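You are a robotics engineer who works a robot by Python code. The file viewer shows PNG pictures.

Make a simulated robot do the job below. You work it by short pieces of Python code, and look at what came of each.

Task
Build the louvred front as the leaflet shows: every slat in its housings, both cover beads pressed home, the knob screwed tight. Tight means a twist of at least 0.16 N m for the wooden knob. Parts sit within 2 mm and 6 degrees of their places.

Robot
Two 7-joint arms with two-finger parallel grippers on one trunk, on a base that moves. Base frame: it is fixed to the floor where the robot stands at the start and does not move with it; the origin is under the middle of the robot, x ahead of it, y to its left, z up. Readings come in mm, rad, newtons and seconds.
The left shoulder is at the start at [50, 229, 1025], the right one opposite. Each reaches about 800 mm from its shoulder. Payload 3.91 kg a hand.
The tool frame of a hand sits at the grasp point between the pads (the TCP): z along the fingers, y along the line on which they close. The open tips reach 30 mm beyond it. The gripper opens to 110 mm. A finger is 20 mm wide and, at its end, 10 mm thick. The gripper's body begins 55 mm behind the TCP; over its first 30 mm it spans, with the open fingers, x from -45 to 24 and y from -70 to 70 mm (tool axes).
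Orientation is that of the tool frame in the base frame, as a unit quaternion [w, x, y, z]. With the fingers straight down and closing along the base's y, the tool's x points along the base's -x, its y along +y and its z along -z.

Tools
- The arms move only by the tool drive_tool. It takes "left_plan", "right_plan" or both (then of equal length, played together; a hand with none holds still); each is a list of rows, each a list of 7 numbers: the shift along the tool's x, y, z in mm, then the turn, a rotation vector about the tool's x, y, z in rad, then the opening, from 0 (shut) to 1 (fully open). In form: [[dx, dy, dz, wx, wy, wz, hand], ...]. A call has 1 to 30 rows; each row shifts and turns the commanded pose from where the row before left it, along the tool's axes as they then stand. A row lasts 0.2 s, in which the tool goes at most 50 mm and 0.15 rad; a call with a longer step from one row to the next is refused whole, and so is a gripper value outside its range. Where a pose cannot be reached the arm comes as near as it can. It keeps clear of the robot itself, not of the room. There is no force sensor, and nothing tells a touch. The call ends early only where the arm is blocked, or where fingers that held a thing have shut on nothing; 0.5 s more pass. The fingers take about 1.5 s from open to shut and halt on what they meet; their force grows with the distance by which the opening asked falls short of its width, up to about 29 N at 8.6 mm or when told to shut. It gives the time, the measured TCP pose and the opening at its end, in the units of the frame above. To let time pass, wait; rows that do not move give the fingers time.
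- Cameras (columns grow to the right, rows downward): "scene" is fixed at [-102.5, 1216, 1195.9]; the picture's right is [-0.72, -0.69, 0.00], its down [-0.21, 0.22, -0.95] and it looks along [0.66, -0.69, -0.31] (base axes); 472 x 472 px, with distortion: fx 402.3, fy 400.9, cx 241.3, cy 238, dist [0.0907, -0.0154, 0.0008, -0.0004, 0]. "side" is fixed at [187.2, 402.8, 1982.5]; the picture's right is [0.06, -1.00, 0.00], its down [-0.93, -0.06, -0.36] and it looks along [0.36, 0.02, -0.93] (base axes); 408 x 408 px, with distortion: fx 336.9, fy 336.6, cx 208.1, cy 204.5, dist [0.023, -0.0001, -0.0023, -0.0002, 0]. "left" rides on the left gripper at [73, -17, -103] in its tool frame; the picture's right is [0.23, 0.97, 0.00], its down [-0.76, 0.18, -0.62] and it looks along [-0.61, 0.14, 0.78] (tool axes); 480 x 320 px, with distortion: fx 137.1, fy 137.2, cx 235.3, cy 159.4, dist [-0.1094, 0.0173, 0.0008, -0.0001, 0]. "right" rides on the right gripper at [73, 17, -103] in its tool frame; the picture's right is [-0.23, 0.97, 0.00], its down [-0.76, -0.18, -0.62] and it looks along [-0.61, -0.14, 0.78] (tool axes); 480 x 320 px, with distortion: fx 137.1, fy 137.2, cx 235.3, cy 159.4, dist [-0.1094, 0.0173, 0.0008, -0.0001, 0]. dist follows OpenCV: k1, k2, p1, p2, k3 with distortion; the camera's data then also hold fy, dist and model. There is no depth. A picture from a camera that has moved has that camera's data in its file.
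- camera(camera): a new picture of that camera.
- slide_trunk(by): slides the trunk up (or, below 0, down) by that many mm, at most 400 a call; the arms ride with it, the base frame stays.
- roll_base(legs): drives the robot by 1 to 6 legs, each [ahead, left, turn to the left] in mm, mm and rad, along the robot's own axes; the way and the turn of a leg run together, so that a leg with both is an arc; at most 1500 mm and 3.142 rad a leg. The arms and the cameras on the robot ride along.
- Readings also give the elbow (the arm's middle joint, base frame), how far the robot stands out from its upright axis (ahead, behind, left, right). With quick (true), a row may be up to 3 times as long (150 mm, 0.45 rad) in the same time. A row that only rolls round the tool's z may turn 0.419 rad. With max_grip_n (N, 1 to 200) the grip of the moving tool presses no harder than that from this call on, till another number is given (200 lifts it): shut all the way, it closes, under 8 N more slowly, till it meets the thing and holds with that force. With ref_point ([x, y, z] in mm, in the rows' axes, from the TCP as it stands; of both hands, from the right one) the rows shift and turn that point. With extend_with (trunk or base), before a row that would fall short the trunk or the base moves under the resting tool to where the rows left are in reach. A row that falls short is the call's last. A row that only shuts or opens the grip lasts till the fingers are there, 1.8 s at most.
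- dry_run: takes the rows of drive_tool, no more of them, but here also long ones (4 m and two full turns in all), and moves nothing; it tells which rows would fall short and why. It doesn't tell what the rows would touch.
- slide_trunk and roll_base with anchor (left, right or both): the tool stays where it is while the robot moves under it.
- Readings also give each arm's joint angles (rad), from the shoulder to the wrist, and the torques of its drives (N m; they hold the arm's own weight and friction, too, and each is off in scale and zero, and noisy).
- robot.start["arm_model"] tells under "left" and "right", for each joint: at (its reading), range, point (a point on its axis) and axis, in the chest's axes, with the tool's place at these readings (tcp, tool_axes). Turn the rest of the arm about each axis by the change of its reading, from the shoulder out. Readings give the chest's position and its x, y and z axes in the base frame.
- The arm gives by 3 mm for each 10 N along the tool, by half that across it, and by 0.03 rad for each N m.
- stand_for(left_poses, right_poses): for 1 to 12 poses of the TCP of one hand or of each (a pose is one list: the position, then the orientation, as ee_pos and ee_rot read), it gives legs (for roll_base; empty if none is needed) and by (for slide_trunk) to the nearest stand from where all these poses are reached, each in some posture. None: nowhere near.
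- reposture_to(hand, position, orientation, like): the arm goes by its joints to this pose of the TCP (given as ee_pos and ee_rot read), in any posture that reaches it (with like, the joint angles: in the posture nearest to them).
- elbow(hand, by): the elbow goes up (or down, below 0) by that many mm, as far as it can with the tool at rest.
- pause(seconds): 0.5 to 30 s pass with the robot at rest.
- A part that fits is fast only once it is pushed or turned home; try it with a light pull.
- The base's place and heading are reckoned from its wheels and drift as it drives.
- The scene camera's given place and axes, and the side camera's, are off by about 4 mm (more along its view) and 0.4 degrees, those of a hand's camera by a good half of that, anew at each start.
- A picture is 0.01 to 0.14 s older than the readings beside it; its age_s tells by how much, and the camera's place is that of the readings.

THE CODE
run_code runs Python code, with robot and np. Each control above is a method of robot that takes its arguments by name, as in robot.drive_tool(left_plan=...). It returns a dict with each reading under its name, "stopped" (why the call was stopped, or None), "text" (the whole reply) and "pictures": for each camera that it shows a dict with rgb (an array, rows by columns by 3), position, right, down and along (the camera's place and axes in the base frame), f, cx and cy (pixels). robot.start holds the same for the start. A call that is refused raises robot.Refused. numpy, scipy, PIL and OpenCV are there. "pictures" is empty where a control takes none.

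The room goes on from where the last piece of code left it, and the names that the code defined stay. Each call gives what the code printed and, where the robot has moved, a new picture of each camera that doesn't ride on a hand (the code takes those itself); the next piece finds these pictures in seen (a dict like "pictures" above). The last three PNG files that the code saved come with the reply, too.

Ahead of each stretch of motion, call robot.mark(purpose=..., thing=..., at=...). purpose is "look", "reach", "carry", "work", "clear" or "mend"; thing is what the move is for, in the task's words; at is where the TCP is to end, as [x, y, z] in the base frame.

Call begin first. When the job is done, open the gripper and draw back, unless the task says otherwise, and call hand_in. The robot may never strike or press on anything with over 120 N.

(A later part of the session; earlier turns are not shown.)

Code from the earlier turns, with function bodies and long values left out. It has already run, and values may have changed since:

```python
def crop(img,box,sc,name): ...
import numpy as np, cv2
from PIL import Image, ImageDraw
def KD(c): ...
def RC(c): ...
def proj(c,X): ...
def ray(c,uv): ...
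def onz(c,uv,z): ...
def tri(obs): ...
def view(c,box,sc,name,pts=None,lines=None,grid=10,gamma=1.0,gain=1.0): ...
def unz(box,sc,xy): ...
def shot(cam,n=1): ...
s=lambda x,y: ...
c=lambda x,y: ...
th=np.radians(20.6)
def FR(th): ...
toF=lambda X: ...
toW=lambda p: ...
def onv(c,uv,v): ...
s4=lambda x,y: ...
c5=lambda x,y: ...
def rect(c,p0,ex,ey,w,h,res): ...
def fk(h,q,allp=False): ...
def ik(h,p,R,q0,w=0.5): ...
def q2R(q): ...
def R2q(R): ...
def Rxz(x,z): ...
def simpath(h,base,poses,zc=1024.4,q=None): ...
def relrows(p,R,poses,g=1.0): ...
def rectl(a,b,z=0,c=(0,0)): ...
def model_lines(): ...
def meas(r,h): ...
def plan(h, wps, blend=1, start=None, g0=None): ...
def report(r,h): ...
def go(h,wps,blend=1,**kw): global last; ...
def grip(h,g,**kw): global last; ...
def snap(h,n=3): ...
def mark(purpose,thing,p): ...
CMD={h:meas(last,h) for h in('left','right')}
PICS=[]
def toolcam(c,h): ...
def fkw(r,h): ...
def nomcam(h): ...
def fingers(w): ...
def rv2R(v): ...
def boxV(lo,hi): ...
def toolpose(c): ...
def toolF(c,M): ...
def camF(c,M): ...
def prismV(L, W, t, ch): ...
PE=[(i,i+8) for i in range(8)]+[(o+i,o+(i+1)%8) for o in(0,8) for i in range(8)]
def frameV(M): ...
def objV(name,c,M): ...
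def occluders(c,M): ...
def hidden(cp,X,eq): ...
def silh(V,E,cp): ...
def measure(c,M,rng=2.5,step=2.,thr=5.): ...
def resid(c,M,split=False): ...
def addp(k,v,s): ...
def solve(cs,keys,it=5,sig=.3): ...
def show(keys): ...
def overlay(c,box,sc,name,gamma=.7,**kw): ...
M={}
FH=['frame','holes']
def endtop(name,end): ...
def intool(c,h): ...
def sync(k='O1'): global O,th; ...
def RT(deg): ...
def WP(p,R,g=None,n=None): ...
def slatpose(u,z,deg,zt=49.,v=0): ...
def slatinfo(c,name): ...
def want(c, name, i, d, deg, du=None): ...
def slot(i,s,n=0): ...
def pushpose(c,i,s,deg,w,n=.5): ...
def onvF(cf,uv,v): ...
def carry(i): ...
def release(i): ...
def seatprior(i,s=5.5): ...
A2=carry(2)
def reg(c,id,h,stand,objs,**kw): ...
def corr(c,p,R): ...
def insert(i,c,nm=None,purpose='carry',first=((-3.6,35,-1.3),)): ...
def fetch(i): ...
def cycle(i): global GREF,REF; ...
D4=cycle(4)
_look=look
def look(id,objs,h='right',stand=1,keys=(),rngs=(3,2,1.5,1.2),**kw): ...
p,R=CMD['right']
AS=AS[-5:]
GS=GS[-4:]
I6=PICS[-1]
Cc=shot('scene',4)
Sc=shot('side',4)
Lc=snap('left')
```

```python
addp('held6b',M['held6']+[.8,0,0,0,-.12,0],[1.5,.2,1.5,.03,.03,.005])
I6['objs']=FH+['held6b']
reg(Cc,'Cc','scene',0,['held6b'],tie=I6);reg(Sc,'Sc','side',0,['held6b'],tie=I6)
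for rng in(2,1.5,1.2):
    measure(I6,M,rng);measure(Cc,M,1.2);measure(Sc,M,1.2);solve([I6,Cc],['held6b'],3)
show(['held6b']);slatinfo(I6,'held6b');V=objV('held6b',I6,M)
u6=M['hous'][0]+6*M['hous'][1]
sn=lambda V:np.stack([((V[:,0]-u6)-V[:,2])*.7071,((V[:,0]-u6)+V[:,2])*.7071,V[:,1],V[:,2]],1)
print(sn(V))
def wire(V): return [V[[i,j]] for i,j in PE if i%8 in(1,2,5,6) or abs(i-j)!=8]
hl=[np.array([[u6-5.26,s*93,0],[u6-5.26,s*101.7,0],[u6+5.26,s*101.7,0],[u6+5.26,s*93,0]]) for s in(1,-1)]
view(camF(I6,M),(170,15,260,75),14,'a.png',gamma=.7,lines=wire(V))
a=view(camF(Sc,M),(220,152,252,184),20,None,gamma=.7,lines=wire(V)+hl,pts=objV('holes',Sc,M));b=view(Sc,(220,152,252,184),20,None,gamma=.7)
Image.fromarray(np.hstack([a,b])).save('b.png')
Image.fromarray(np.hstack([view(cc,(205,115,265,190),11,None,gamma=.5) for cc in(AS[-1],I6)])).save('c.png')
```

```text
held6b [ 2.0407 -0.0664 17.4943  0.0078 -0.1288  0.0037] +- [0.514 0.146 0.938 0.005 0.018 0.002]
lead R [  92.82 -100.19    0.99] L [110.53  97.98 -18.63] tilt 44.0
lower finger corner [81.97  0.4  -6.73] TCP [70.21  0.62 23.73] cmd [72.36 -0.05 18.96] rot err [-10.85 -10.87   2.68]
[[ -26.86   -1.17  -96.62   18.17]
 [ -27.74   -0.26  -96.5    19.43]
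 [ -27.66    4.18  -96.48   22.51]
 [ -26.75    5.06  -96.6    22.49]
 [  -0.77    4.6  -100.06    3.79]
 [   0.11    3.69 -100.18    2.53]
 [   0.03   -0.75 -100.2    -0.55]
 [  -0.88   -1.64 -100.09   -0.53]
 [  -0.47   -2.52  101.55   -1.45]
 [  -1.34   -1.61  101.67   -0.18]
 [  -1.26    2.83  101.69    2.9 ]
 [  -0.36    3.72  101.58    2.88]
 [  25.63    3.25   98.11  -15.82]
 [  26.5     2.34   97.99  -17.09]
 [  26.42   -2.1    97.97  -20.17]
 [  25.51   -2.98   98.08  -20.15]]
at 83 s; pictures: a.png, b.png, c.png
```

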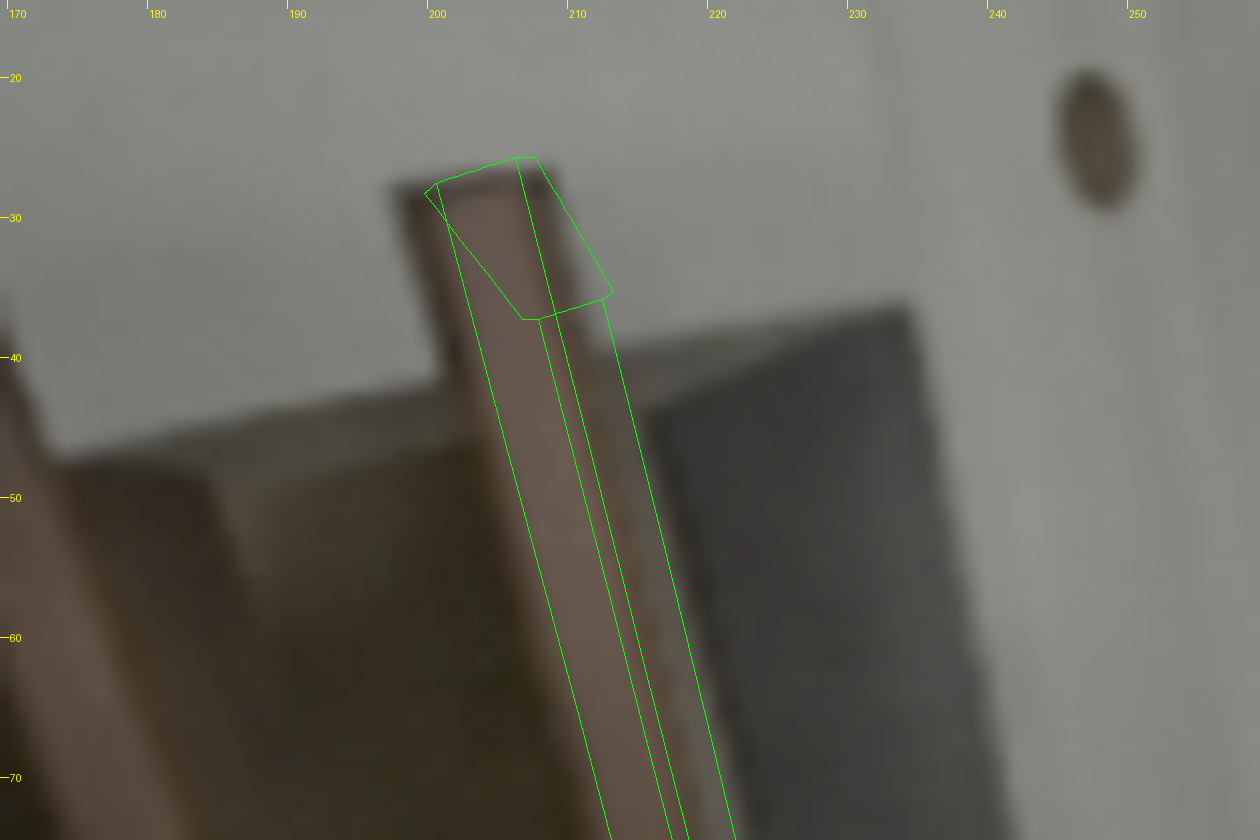

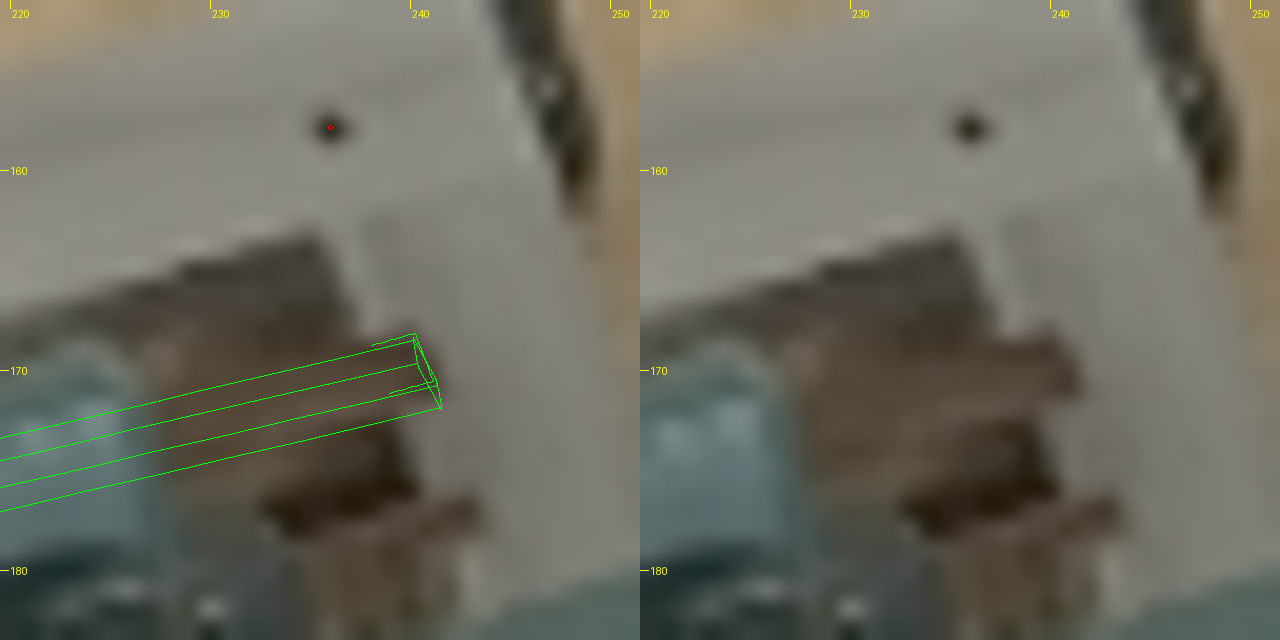

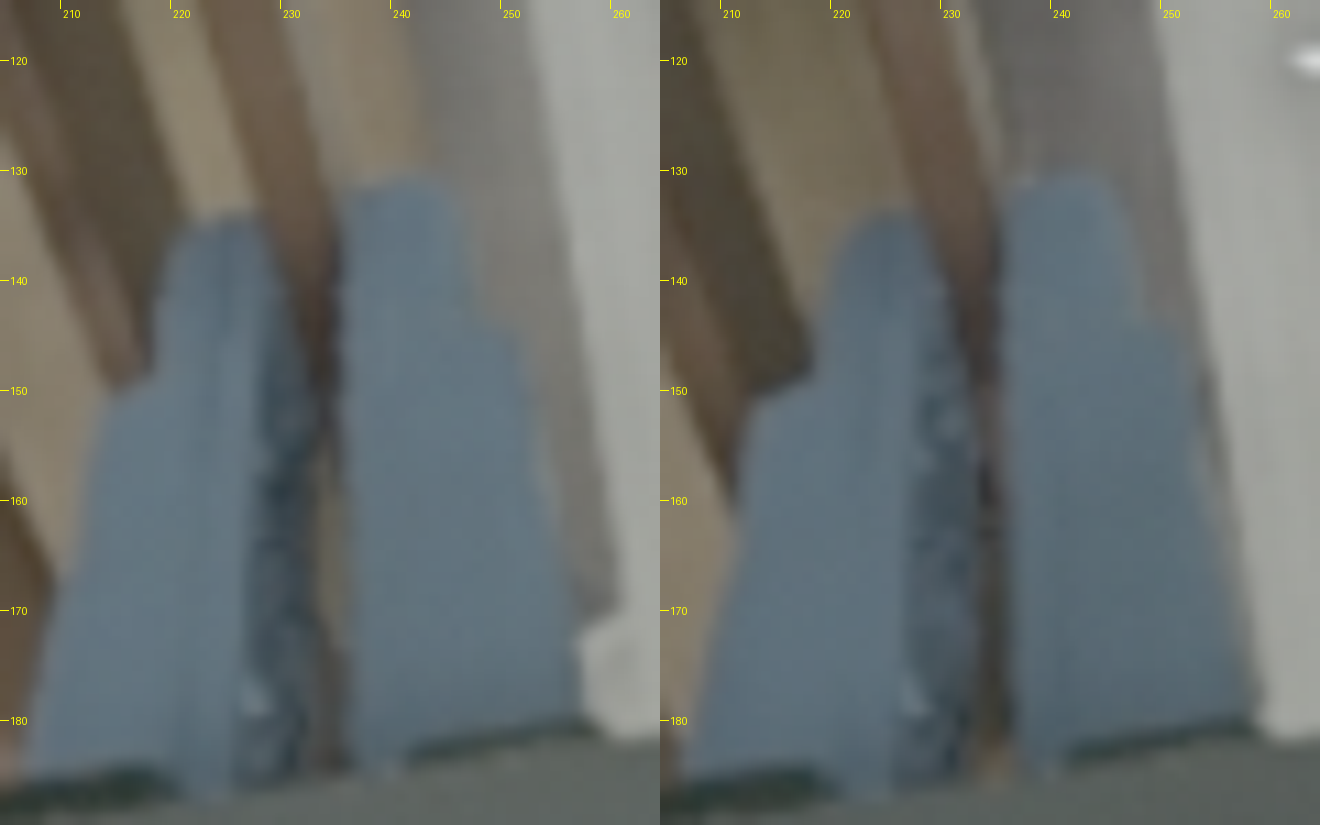

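```python
M['held6b'][0]-=1.1
pt,Rt_=toolF(I6,M)
AS=[c for c in AS]
w0=corr(AS,pt+np.array([-1.8,0,1.0]),Rt_)
w1=want(AS,'held6b',6,-2.5,44.5);w1=(w1[0]+[0,-.6,0],w1[1])
w2=want(AS,'held6b',6,-5.5,36)
print(w0[0],w1[0],w2[0])
mark('mend','slat',toW(w2[0]))
r=go('right',[WP(*w0,None,2),WP(*w1,None,4),WP(*w2,None,2)])
addp('held6c',M['held6b'],[1.5,.2,1.5,.02,.03,.003])
A6b=look('A6b',FH+['held6c'],keys=['held6c'],occ=['seat%d'%j for j in range(6)]);show(['held6c']);slatinfo(A6b,'held6c')
Cb=shot('scene',3);reg(Cb,'Cb','scene',0,['held6c'],tie=A6b);Sb=shot('side',3);reg(Sb,'Sb','side',0,['held6c'],tie=A6b)
for k in range(2):
    measure(Cb,M,1.2);solve([A6b,Cb],['held6c'],3)
show(['held6c']);slatinfo(A6b,'held6c')
overlay(A6b,(150,0,350,200),5,'a.png');V=objV('held6c',A6b,M)
Image.fromarray(np.vstack([view(camF(Cb,M),(190,210,250,245),16,None,gamma=.7,lines=l) for l in(wire(V),None)])).save('b.png')
Image.fromarray(np.vstack([view(camF(Sb,M),(180,160,250,195),16,None,gamma=.7,lines=l) for l in(wire(V),None)])).save('c.png')
```

```text
[68.3   0.84 24.07] [57.41 -3.56 34.06] [60.47 -2.96 41.4 ]
right t 84.9 F [60.26 -2.33 41.19] err [-0.22  0.63 -0.21] mrad [ 0.83 -3.07 -0.44] w 5.8 stop None
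   q [1.826, 0.014, -2.162, 1.517, -2.019, 0.874, 0.197] tq [20.77, 1.08, 8.39, -2.16, -0.54, 0.03, -0.12] chest [221.4, 151.0, 1124.2]
    ["right joints allow a turn about the tool's z of: [3.491, -3.316]"]
A6b res {'frame': (226, np.float64(0.07)), 'holes': (2, np.float64(0.03)), 'held6c': (73, np.float64(0.13))} d [-0.4  -1.61  0.36 -0.16 -5.67 -0.33]
held6c [ 1.084  -0.0701 17.6739 -0.0082 -0.1548  0.0041] +- [0.572 0.167 1.141 0.006 0.017 0.002]
lead R [  85.78 -100.41    7.24] L [89.13 99.46  3.97] tilt 37.1
lower finger corner [67.65  0.71 10.36] TCP [60.24 -3.22 41.92] cmd [60.47 -2.96 41.4 ] rot err [ 1.5  -7.89  0.73]
held6c [ 0.0832  0.1468 16.2968 -0.0029 -0.1318  0.0067] +- [0.386 0.137 0.829 0.005 0.014 0.002]
lead R [  86.33 -100.97    6.26] L [87.26 98.95  6.99] tilt 36.8
lower finger corner [67.66  0.69 10.36] TCP [60.26 -3.24 41.93] cmd [60.47 -2.96 41.4 ] rot err [ 1.86 -7.73  0.82]
at 85 s; pictures: scene, side, a.png, b.png, c.png
```

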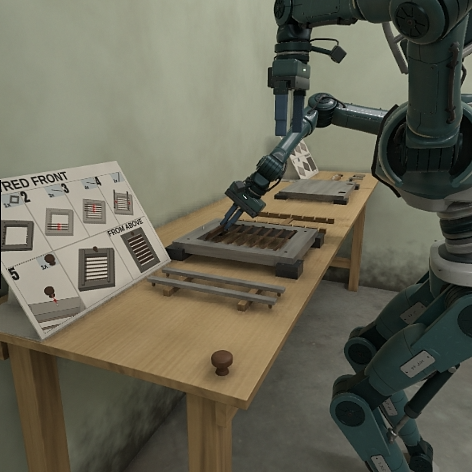

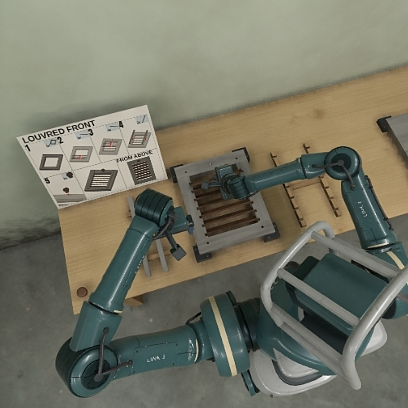

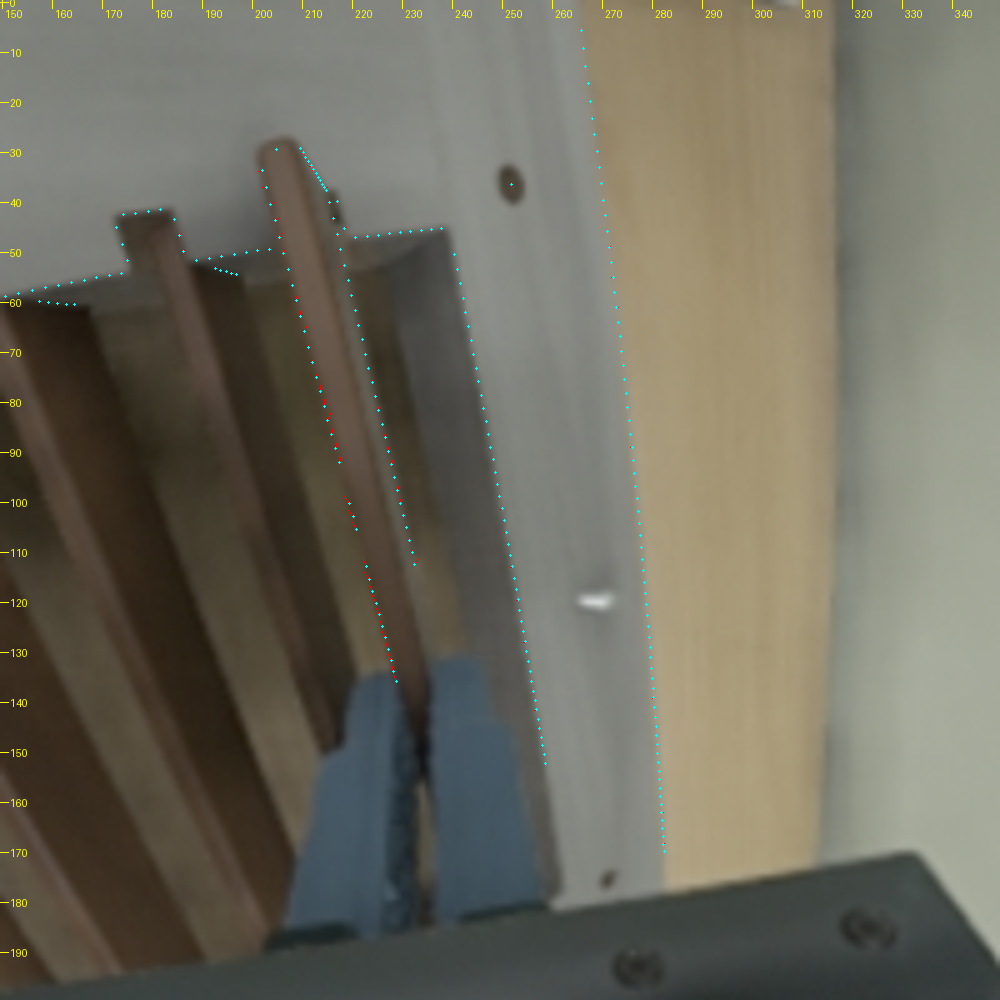

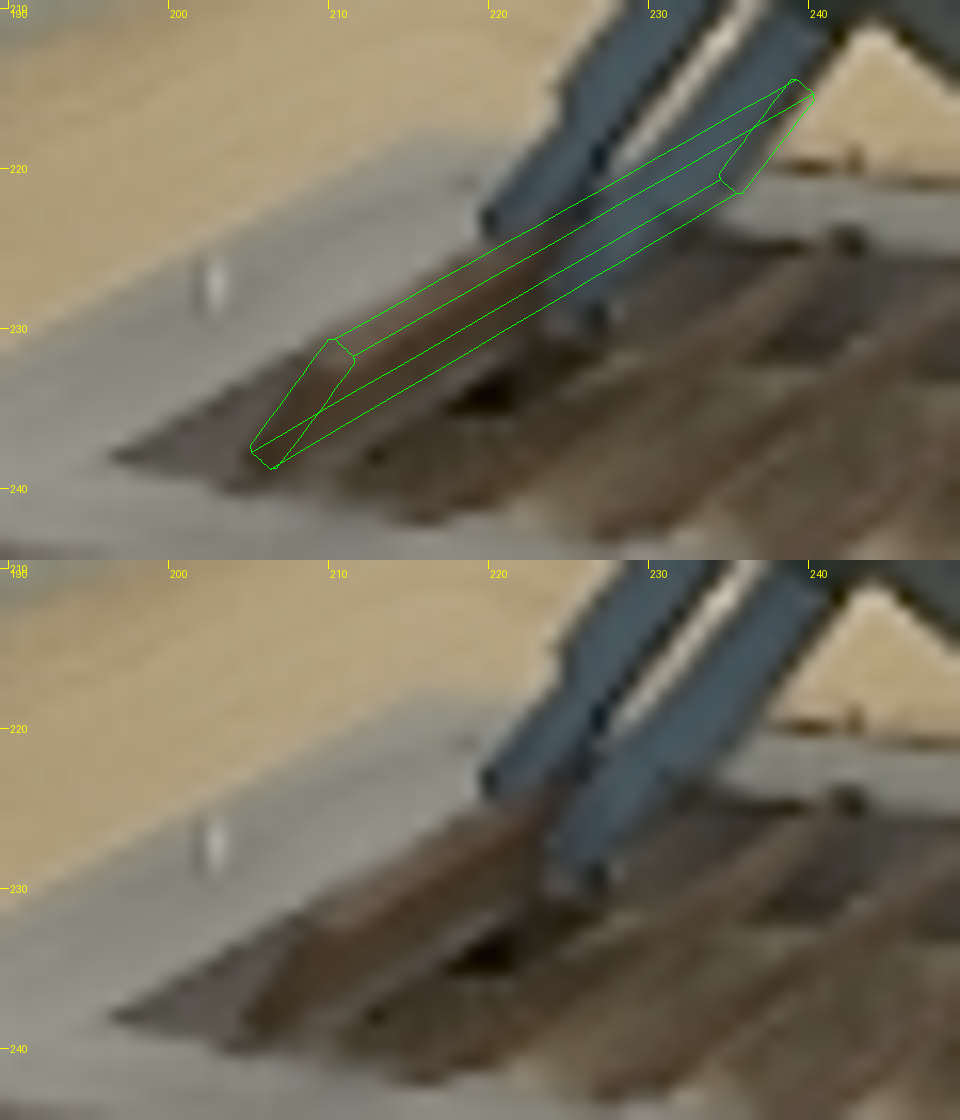

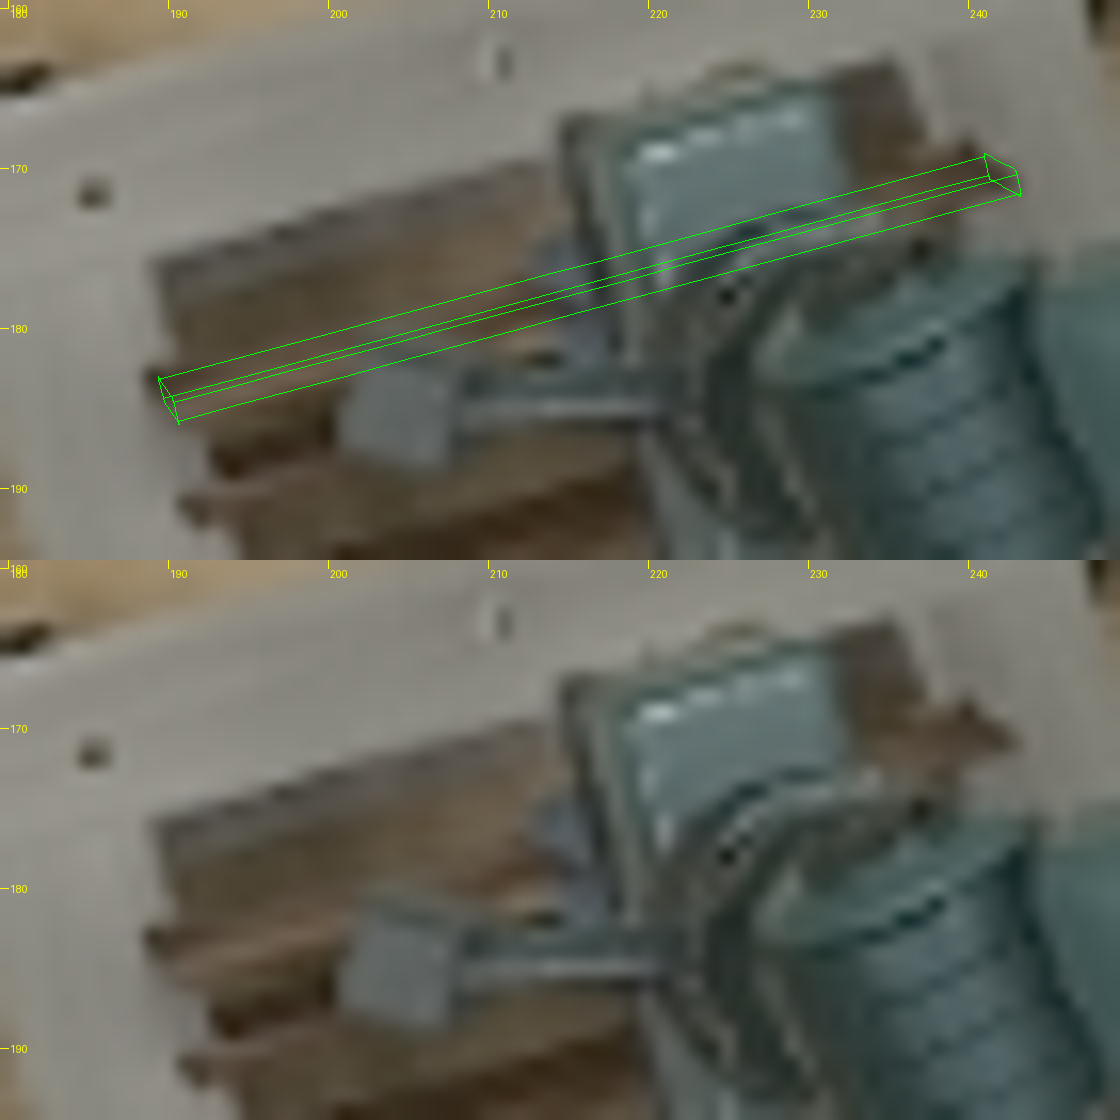

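```python
Cb['obs']={};bb=(190,210,250,245)
Cb['pts']={'a':(lambda c,M:objV('held6c',c,M)[[10,11]].mean(0),unz(bb,16,(318,348)),.6),'b':(lambda c,M:objV('held6c',c,M)[[13,14]].mean(0),unz(bb,16,(250,468)),.6)}
M['held6c']=np.array([1.2,-.07,17.6,-.008,-.155,.004])
for k in range(2): measure(A6b,M,1.0);solve([A6b,Cb],['held6c'],3)
show(['held6c']);slatinfo(A6b,'held6c');V=objV('held6c',A6b,M)
ims=[]
for cc,nm in((A6b,'held6c'),(AS[-1],'held6'),(A2,'held2')):
    V=objV(nm,cc,M);ims.append(np.vstack([view(camF(cc,M),(192,18,226,52),14,None,gamma=.7,lines=l) for l in(wire(V),None)]))
Image.fromarray(np.hstack(ims)).save('a.png')
```

```text
held6c [ 0.7902 -0.0537 17.3725 -0.0085 -0.147   0.0047] +- [0.368 0.151 1.061 0.006 0.013 0.002]
lead R [  86.08 -100.53    6.79] L [88.58 99.37  4.85] tilt 37.1
lower finger corner [67.65  0.71 10.36] TCP [60.25 -3.22 41.93] cmd [60.47 -2.96 41.4 ] rot err [ 1.59 -7.85  0.8 ]
at 85 s; pictures: a.png
```

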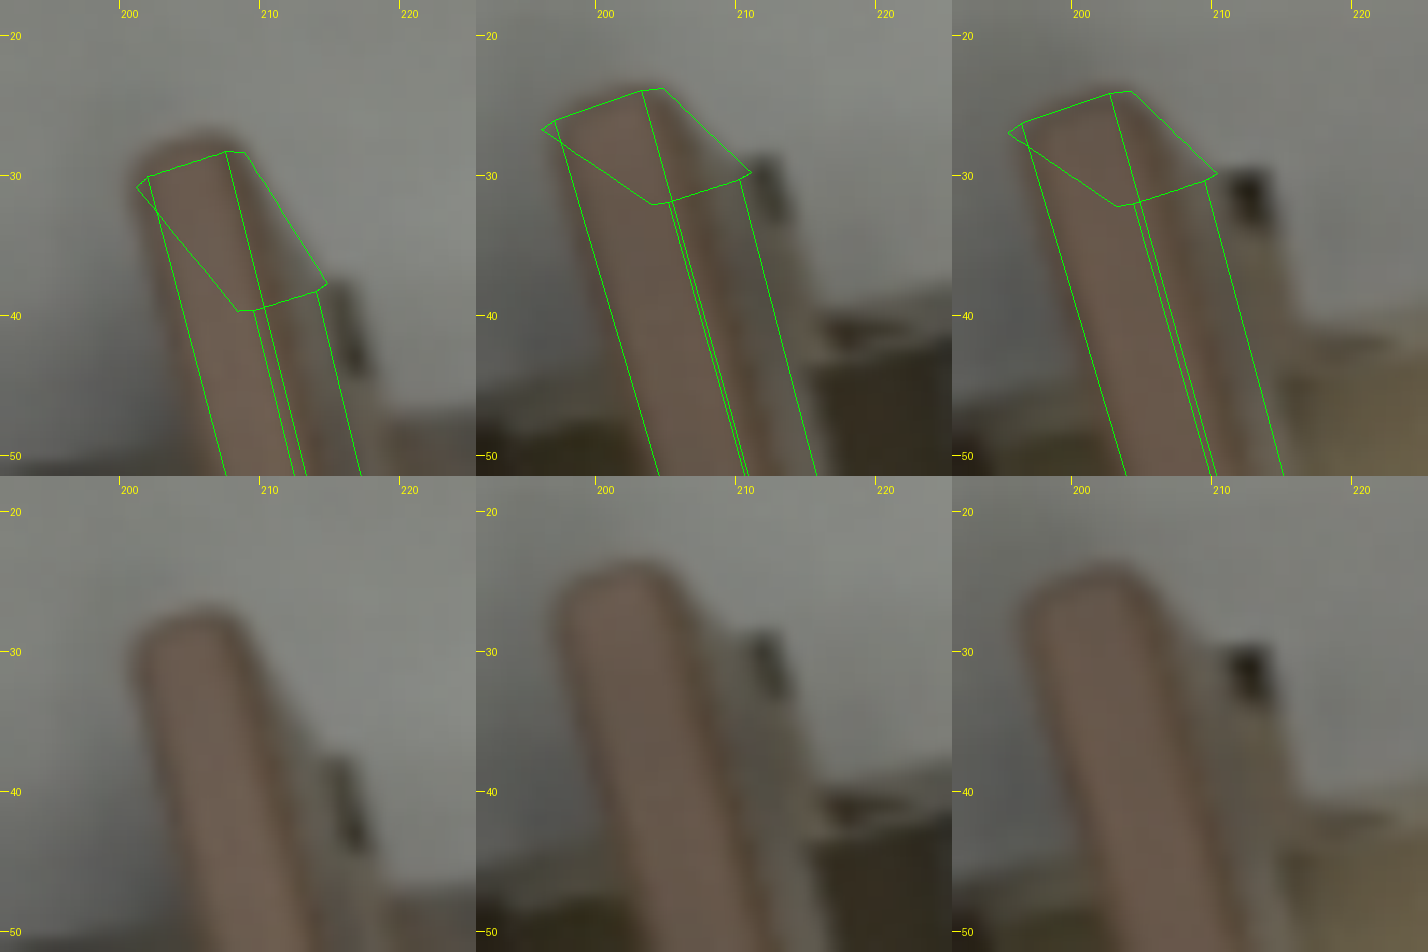

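```python
A6b['pts']={'e':(endtop('held6c',1),np.array([204.2,27.7]),2.)}
M['held6c'][0]=2.1
for k in range(3): measure(A6b,M,1.2);solve([A6b,Cb],['held6c'],3)
show(['held6c']);slatinfo(A6b,'held6c');V=objV('held6c',A6b,M)
def want2(ref,nm,i,d,deg,du=0,v=0,dl=0):
    a=np.radians(deg); hw=5.2
    lo=-hw+d+3*(np.cos(a)+np.sin(a)); hi=hw+d*np.tan(a)-3/np.cos(a)
    u=M['hous'][0]+M['hous'][1]*i+(lo+hi)/2+du
    e=M[nm]; Rs=rv2R(np.array([.7071,0,.7071])*(-dl*1.414/100))@RT(deg); R=Rs@rv2R(e[3:]).T; p=np.array([u,v,-d])-Rs[:,2]*M['slat'][1]-R@e[:3]
    return corr(ref,p,R)
ref=[A6b,A6b,AS[-1],AS[-2]]
W=[want2(ref,'held6c',6,*a) for a in((-3,35,-.9,-.2,1.5),(-.3,35,-.7,0,2.5),(0,35,-.7,.7,2.6))]
mark('mend','slat',toW(W[-1][0]))
r=go('right',[WP(p,R,None,1) for p,R in W])
A6c=look('A6c',FH+['held6c'],occ=['seat%d'%j for j in range(6)]);slatinfo(A6c,'held6c');V=objV('held6c',A6c,M);print(sn(V)[[4,7,12,15]])
Sb=shot('side',3);reg(Sb,'Sb','side',0,['held6c'],tie=A6c);Cb=shot('scene',3);reg(Cb,'Cb','scene',0,['held6c'],tie=A6c)
Image.fromarray(np.hstack([view(camF(A6c,M),(192,18,226,62),16,None,gamma=.7,lines=l) for l in(wire(V),None)])).save('a.png')
Image.fromarray(np.vstack([view(camF(Cb,M),(190,210,250,245),16,None,gamma=.7,lines=l) for l in(wire(V),None)])).save('b.png')
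Image.fromarray(np.vstack([view(camF(Sb,M),(180,160,250,195),16,None,gamma=.7,lines=l) for l in(wire(V),None)])).save('c.png')
```

```text
held6c [ 1.8517  0.0259 17.2547 -0.0066 -0.1489  0.0021] +- [0.337 0.15  1.034 0.005 0.013 0.002]
lead R [ 86.05 -99.55   7.33] L [ 88.34 100.34   4.77] tilt 37.0
lower finger corner [67.65  0.7  10.36] TCP [60.24 -3.23 41.92] cmd [60.47 -2.96 41.4 ] rot err [ 1.63 -7.88  0.75]
right t 85.8 F [67.68 -2.75 37.19] err [ 1.78 -1.05  1.13] mrad [ 3.48 -1.08  0.1 ] w 5.8 stop None
   q [1.806, 0.002, -2.155, 1.459, -1.95, 0.878, 0.133] tq [21.12, 0.88, 8.08, -2.12, -0.51, -0.02, -0.09] chest [221.5, 151.0, 1124.2]
    ["right joints allow a turn about the tool's z of: [3.491, -3.142]"]
A6c res {'frame': (236, np.float64(0.07)), 'holes': (2, np.float64(0.16)), 'held6c': (74, np.float64(0.18))} d [-1.19 -1.31  0.24 -1.63 -4.7   2.88]
lead R [  89.15 -100.05    2.8 ] L [94.1  99.75 -2.  ] tilt 34.9
lower finger corner [72.25  0.48  5.43] TCP [65.97 -3.02 37.28] cmd [65.9  -1.7  36.06] rot err [ 1.56 -5.13  1.96]
[[  -4.14    3.38 -100.04    5.32]
 [  -5.24   -2.76 -100.      1.75]
 [   2.75    3.49   99.76    0.52]
 [   1.66   -2.65   99.8    -3.05]]
at 86 s; pictures: scene, side, a.png, b.png, c.png
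```

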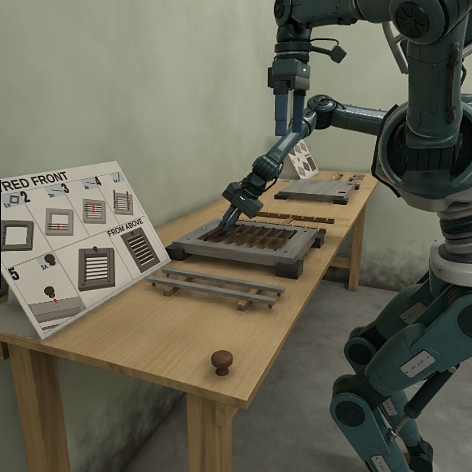

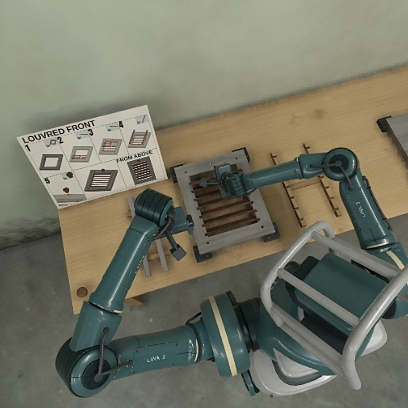

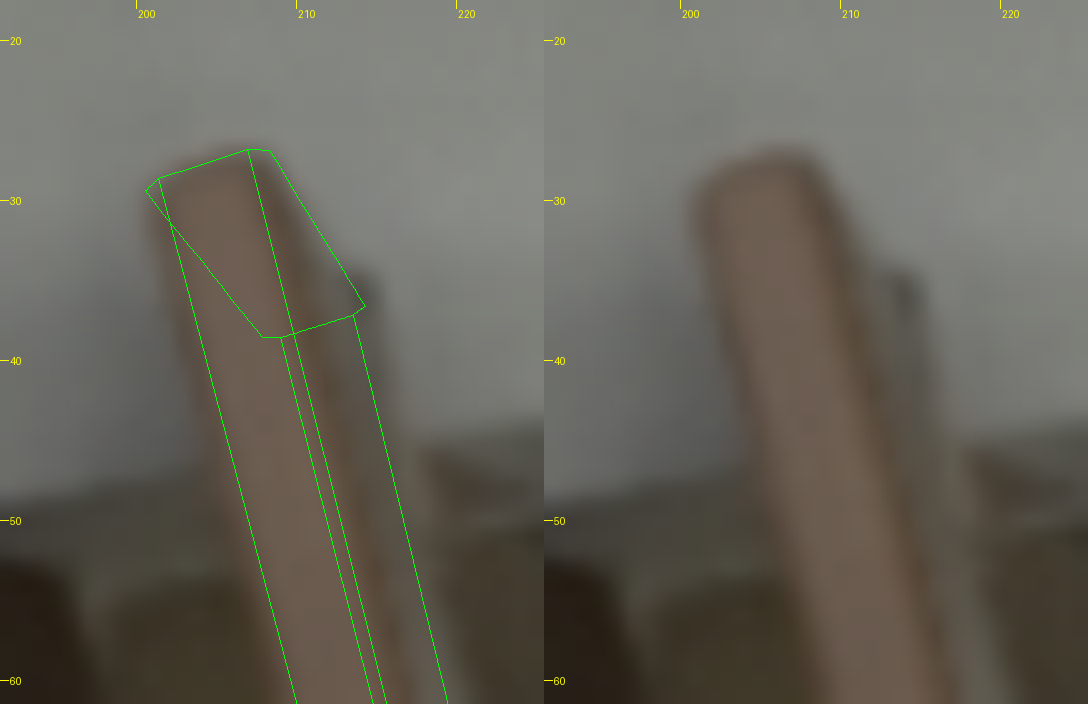

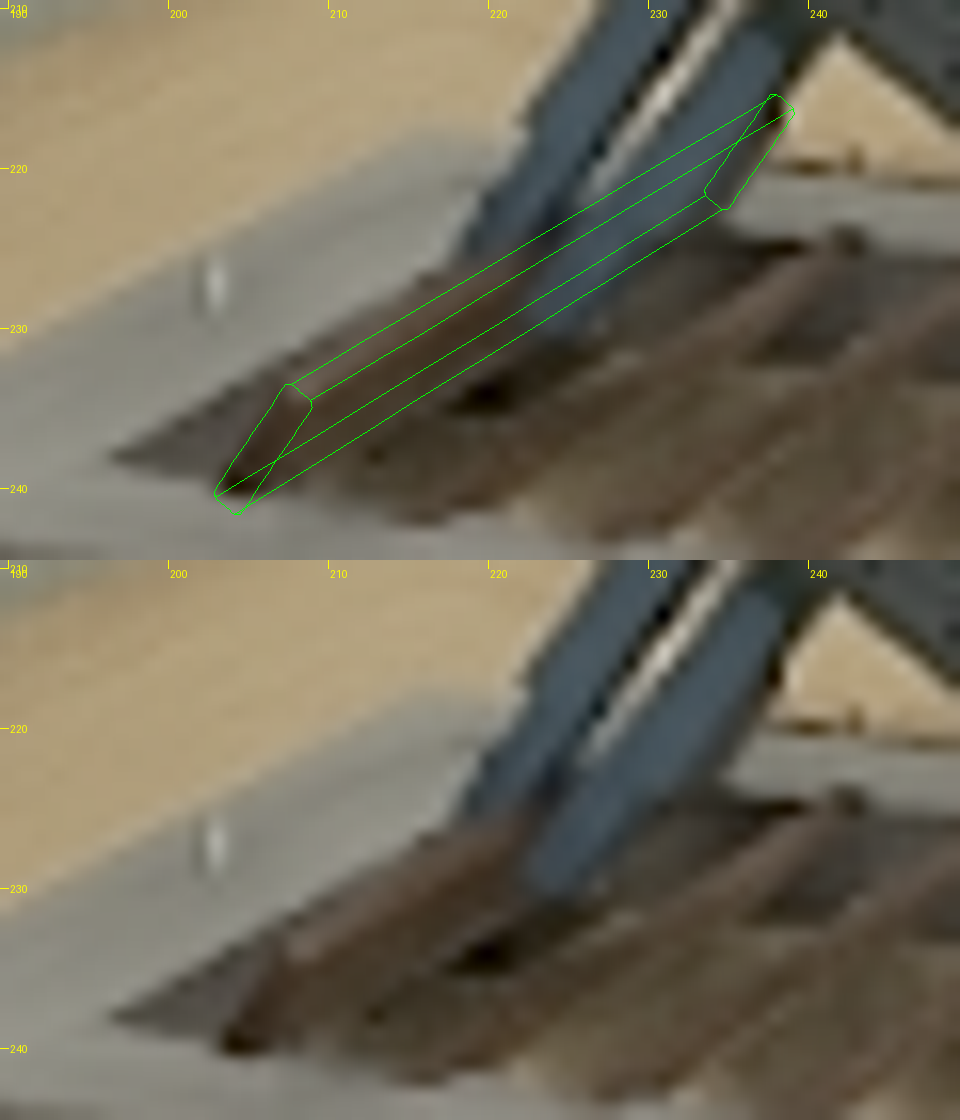

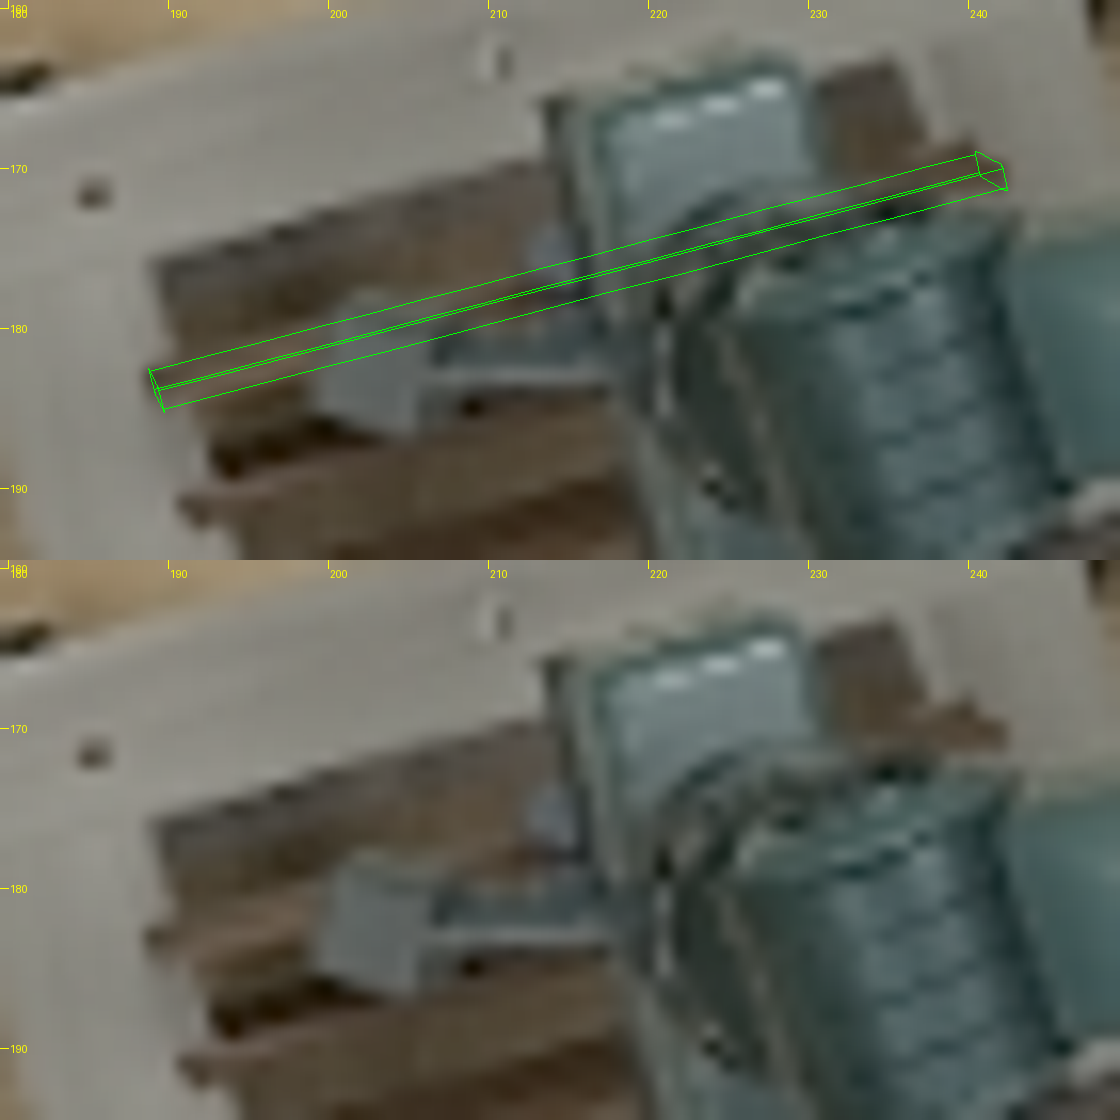

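```python
ref=[A6c,A6c,A6c,A6b]
W=[want2(ref,'held6c',6,*a) for a in((.8,35,-.9,.7,2.2),(2.5,36,-.9,.7,1.2),(5,39,-.8,.5,.3),(7.5,43,-.4,.3,0),(10,45,0,.2,0))]
mark('mend','slat',toW(W[-1][0]))
r=go('right',[WP(p,R,None,1) for p,R in W])
A6d=look('A6d',FH+['held6c'],occ=['seat%d'%j for j in range(6)]);slatinfo(A6d,'held6c');V=objV('held6c',A6d,M);print(sn(V)[[4,7,12,15]])
Sb=shot('side',3);reg(Sb,'Sb','side',0,['held6c'],tie=A6d);Cb=shot('scene',3);reg(Cb,'Cb','scene',0,['held6c'],tie=A6d)
Image.fromarray(np.hstack([view(camF(A6d,M),(192,18,226,62),16,None,gamma=.7,lines=l) for l in(wire(V),None)])).save('a.png')
Image.fromarray(np.vstack([view(camF(Cb,M),(190,210,250,245),16,None,gamma=.7,lines=l) for l in(wire(V),None)])).save('b.png')
Image.fromarray(np.vstack([view(camF(Sb,M),(180,160,250,195),16,None,gamma=.7,lines=l) for l in(wire(V),None)])).save('c.png')
```

```text
right t 87.4 F [72.66 -3.42 21.49] err [ 2.53 -0.29  0.79] mrad [ 2.06 -1.31 -1.15] w 5.8 stop None
   q [1.773, -0.014, -2.231, 1.522, -2.293, 0.876, 0.407] tq [20.73, 0.71, 8.19, -2.21, -0.65, -0.06, -0.15] chest [223.4, 151.0, 1126.0]
    ["right joints allow a turn about the tool's z of: [3.316, -3.665]"]
A6d res {'frame': (209, np.float64(0.06)), 'holes': (2, np.float64(0.07)), 'held6c': (74, np.float64(0.17))} d [-1.69 -0.59  0.01 -2.84 -2.03 -0.25]
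lead R [101.66 -99.18  -9.82] L [101.96 100.75 -10.31] tilt 44.8
lower finger corner [81.85  0.85 -8.45] TCP [70.27 -3.48 21.78] cmd [70.12 -3.13 20.7 ] rot err [-0.88 -3.06  0.13]
[[ 13.07   3.2  -99.17  -6.98]
 [ 13.05  -3.04 -99.18 -11.38]
 [ 13.63   3.06 100.75  -7.47]
 [ 13.62  -3.17 100.75 -11.87]]
at 87 s; pictures: scene, side, a.png, b.png, c.png
```

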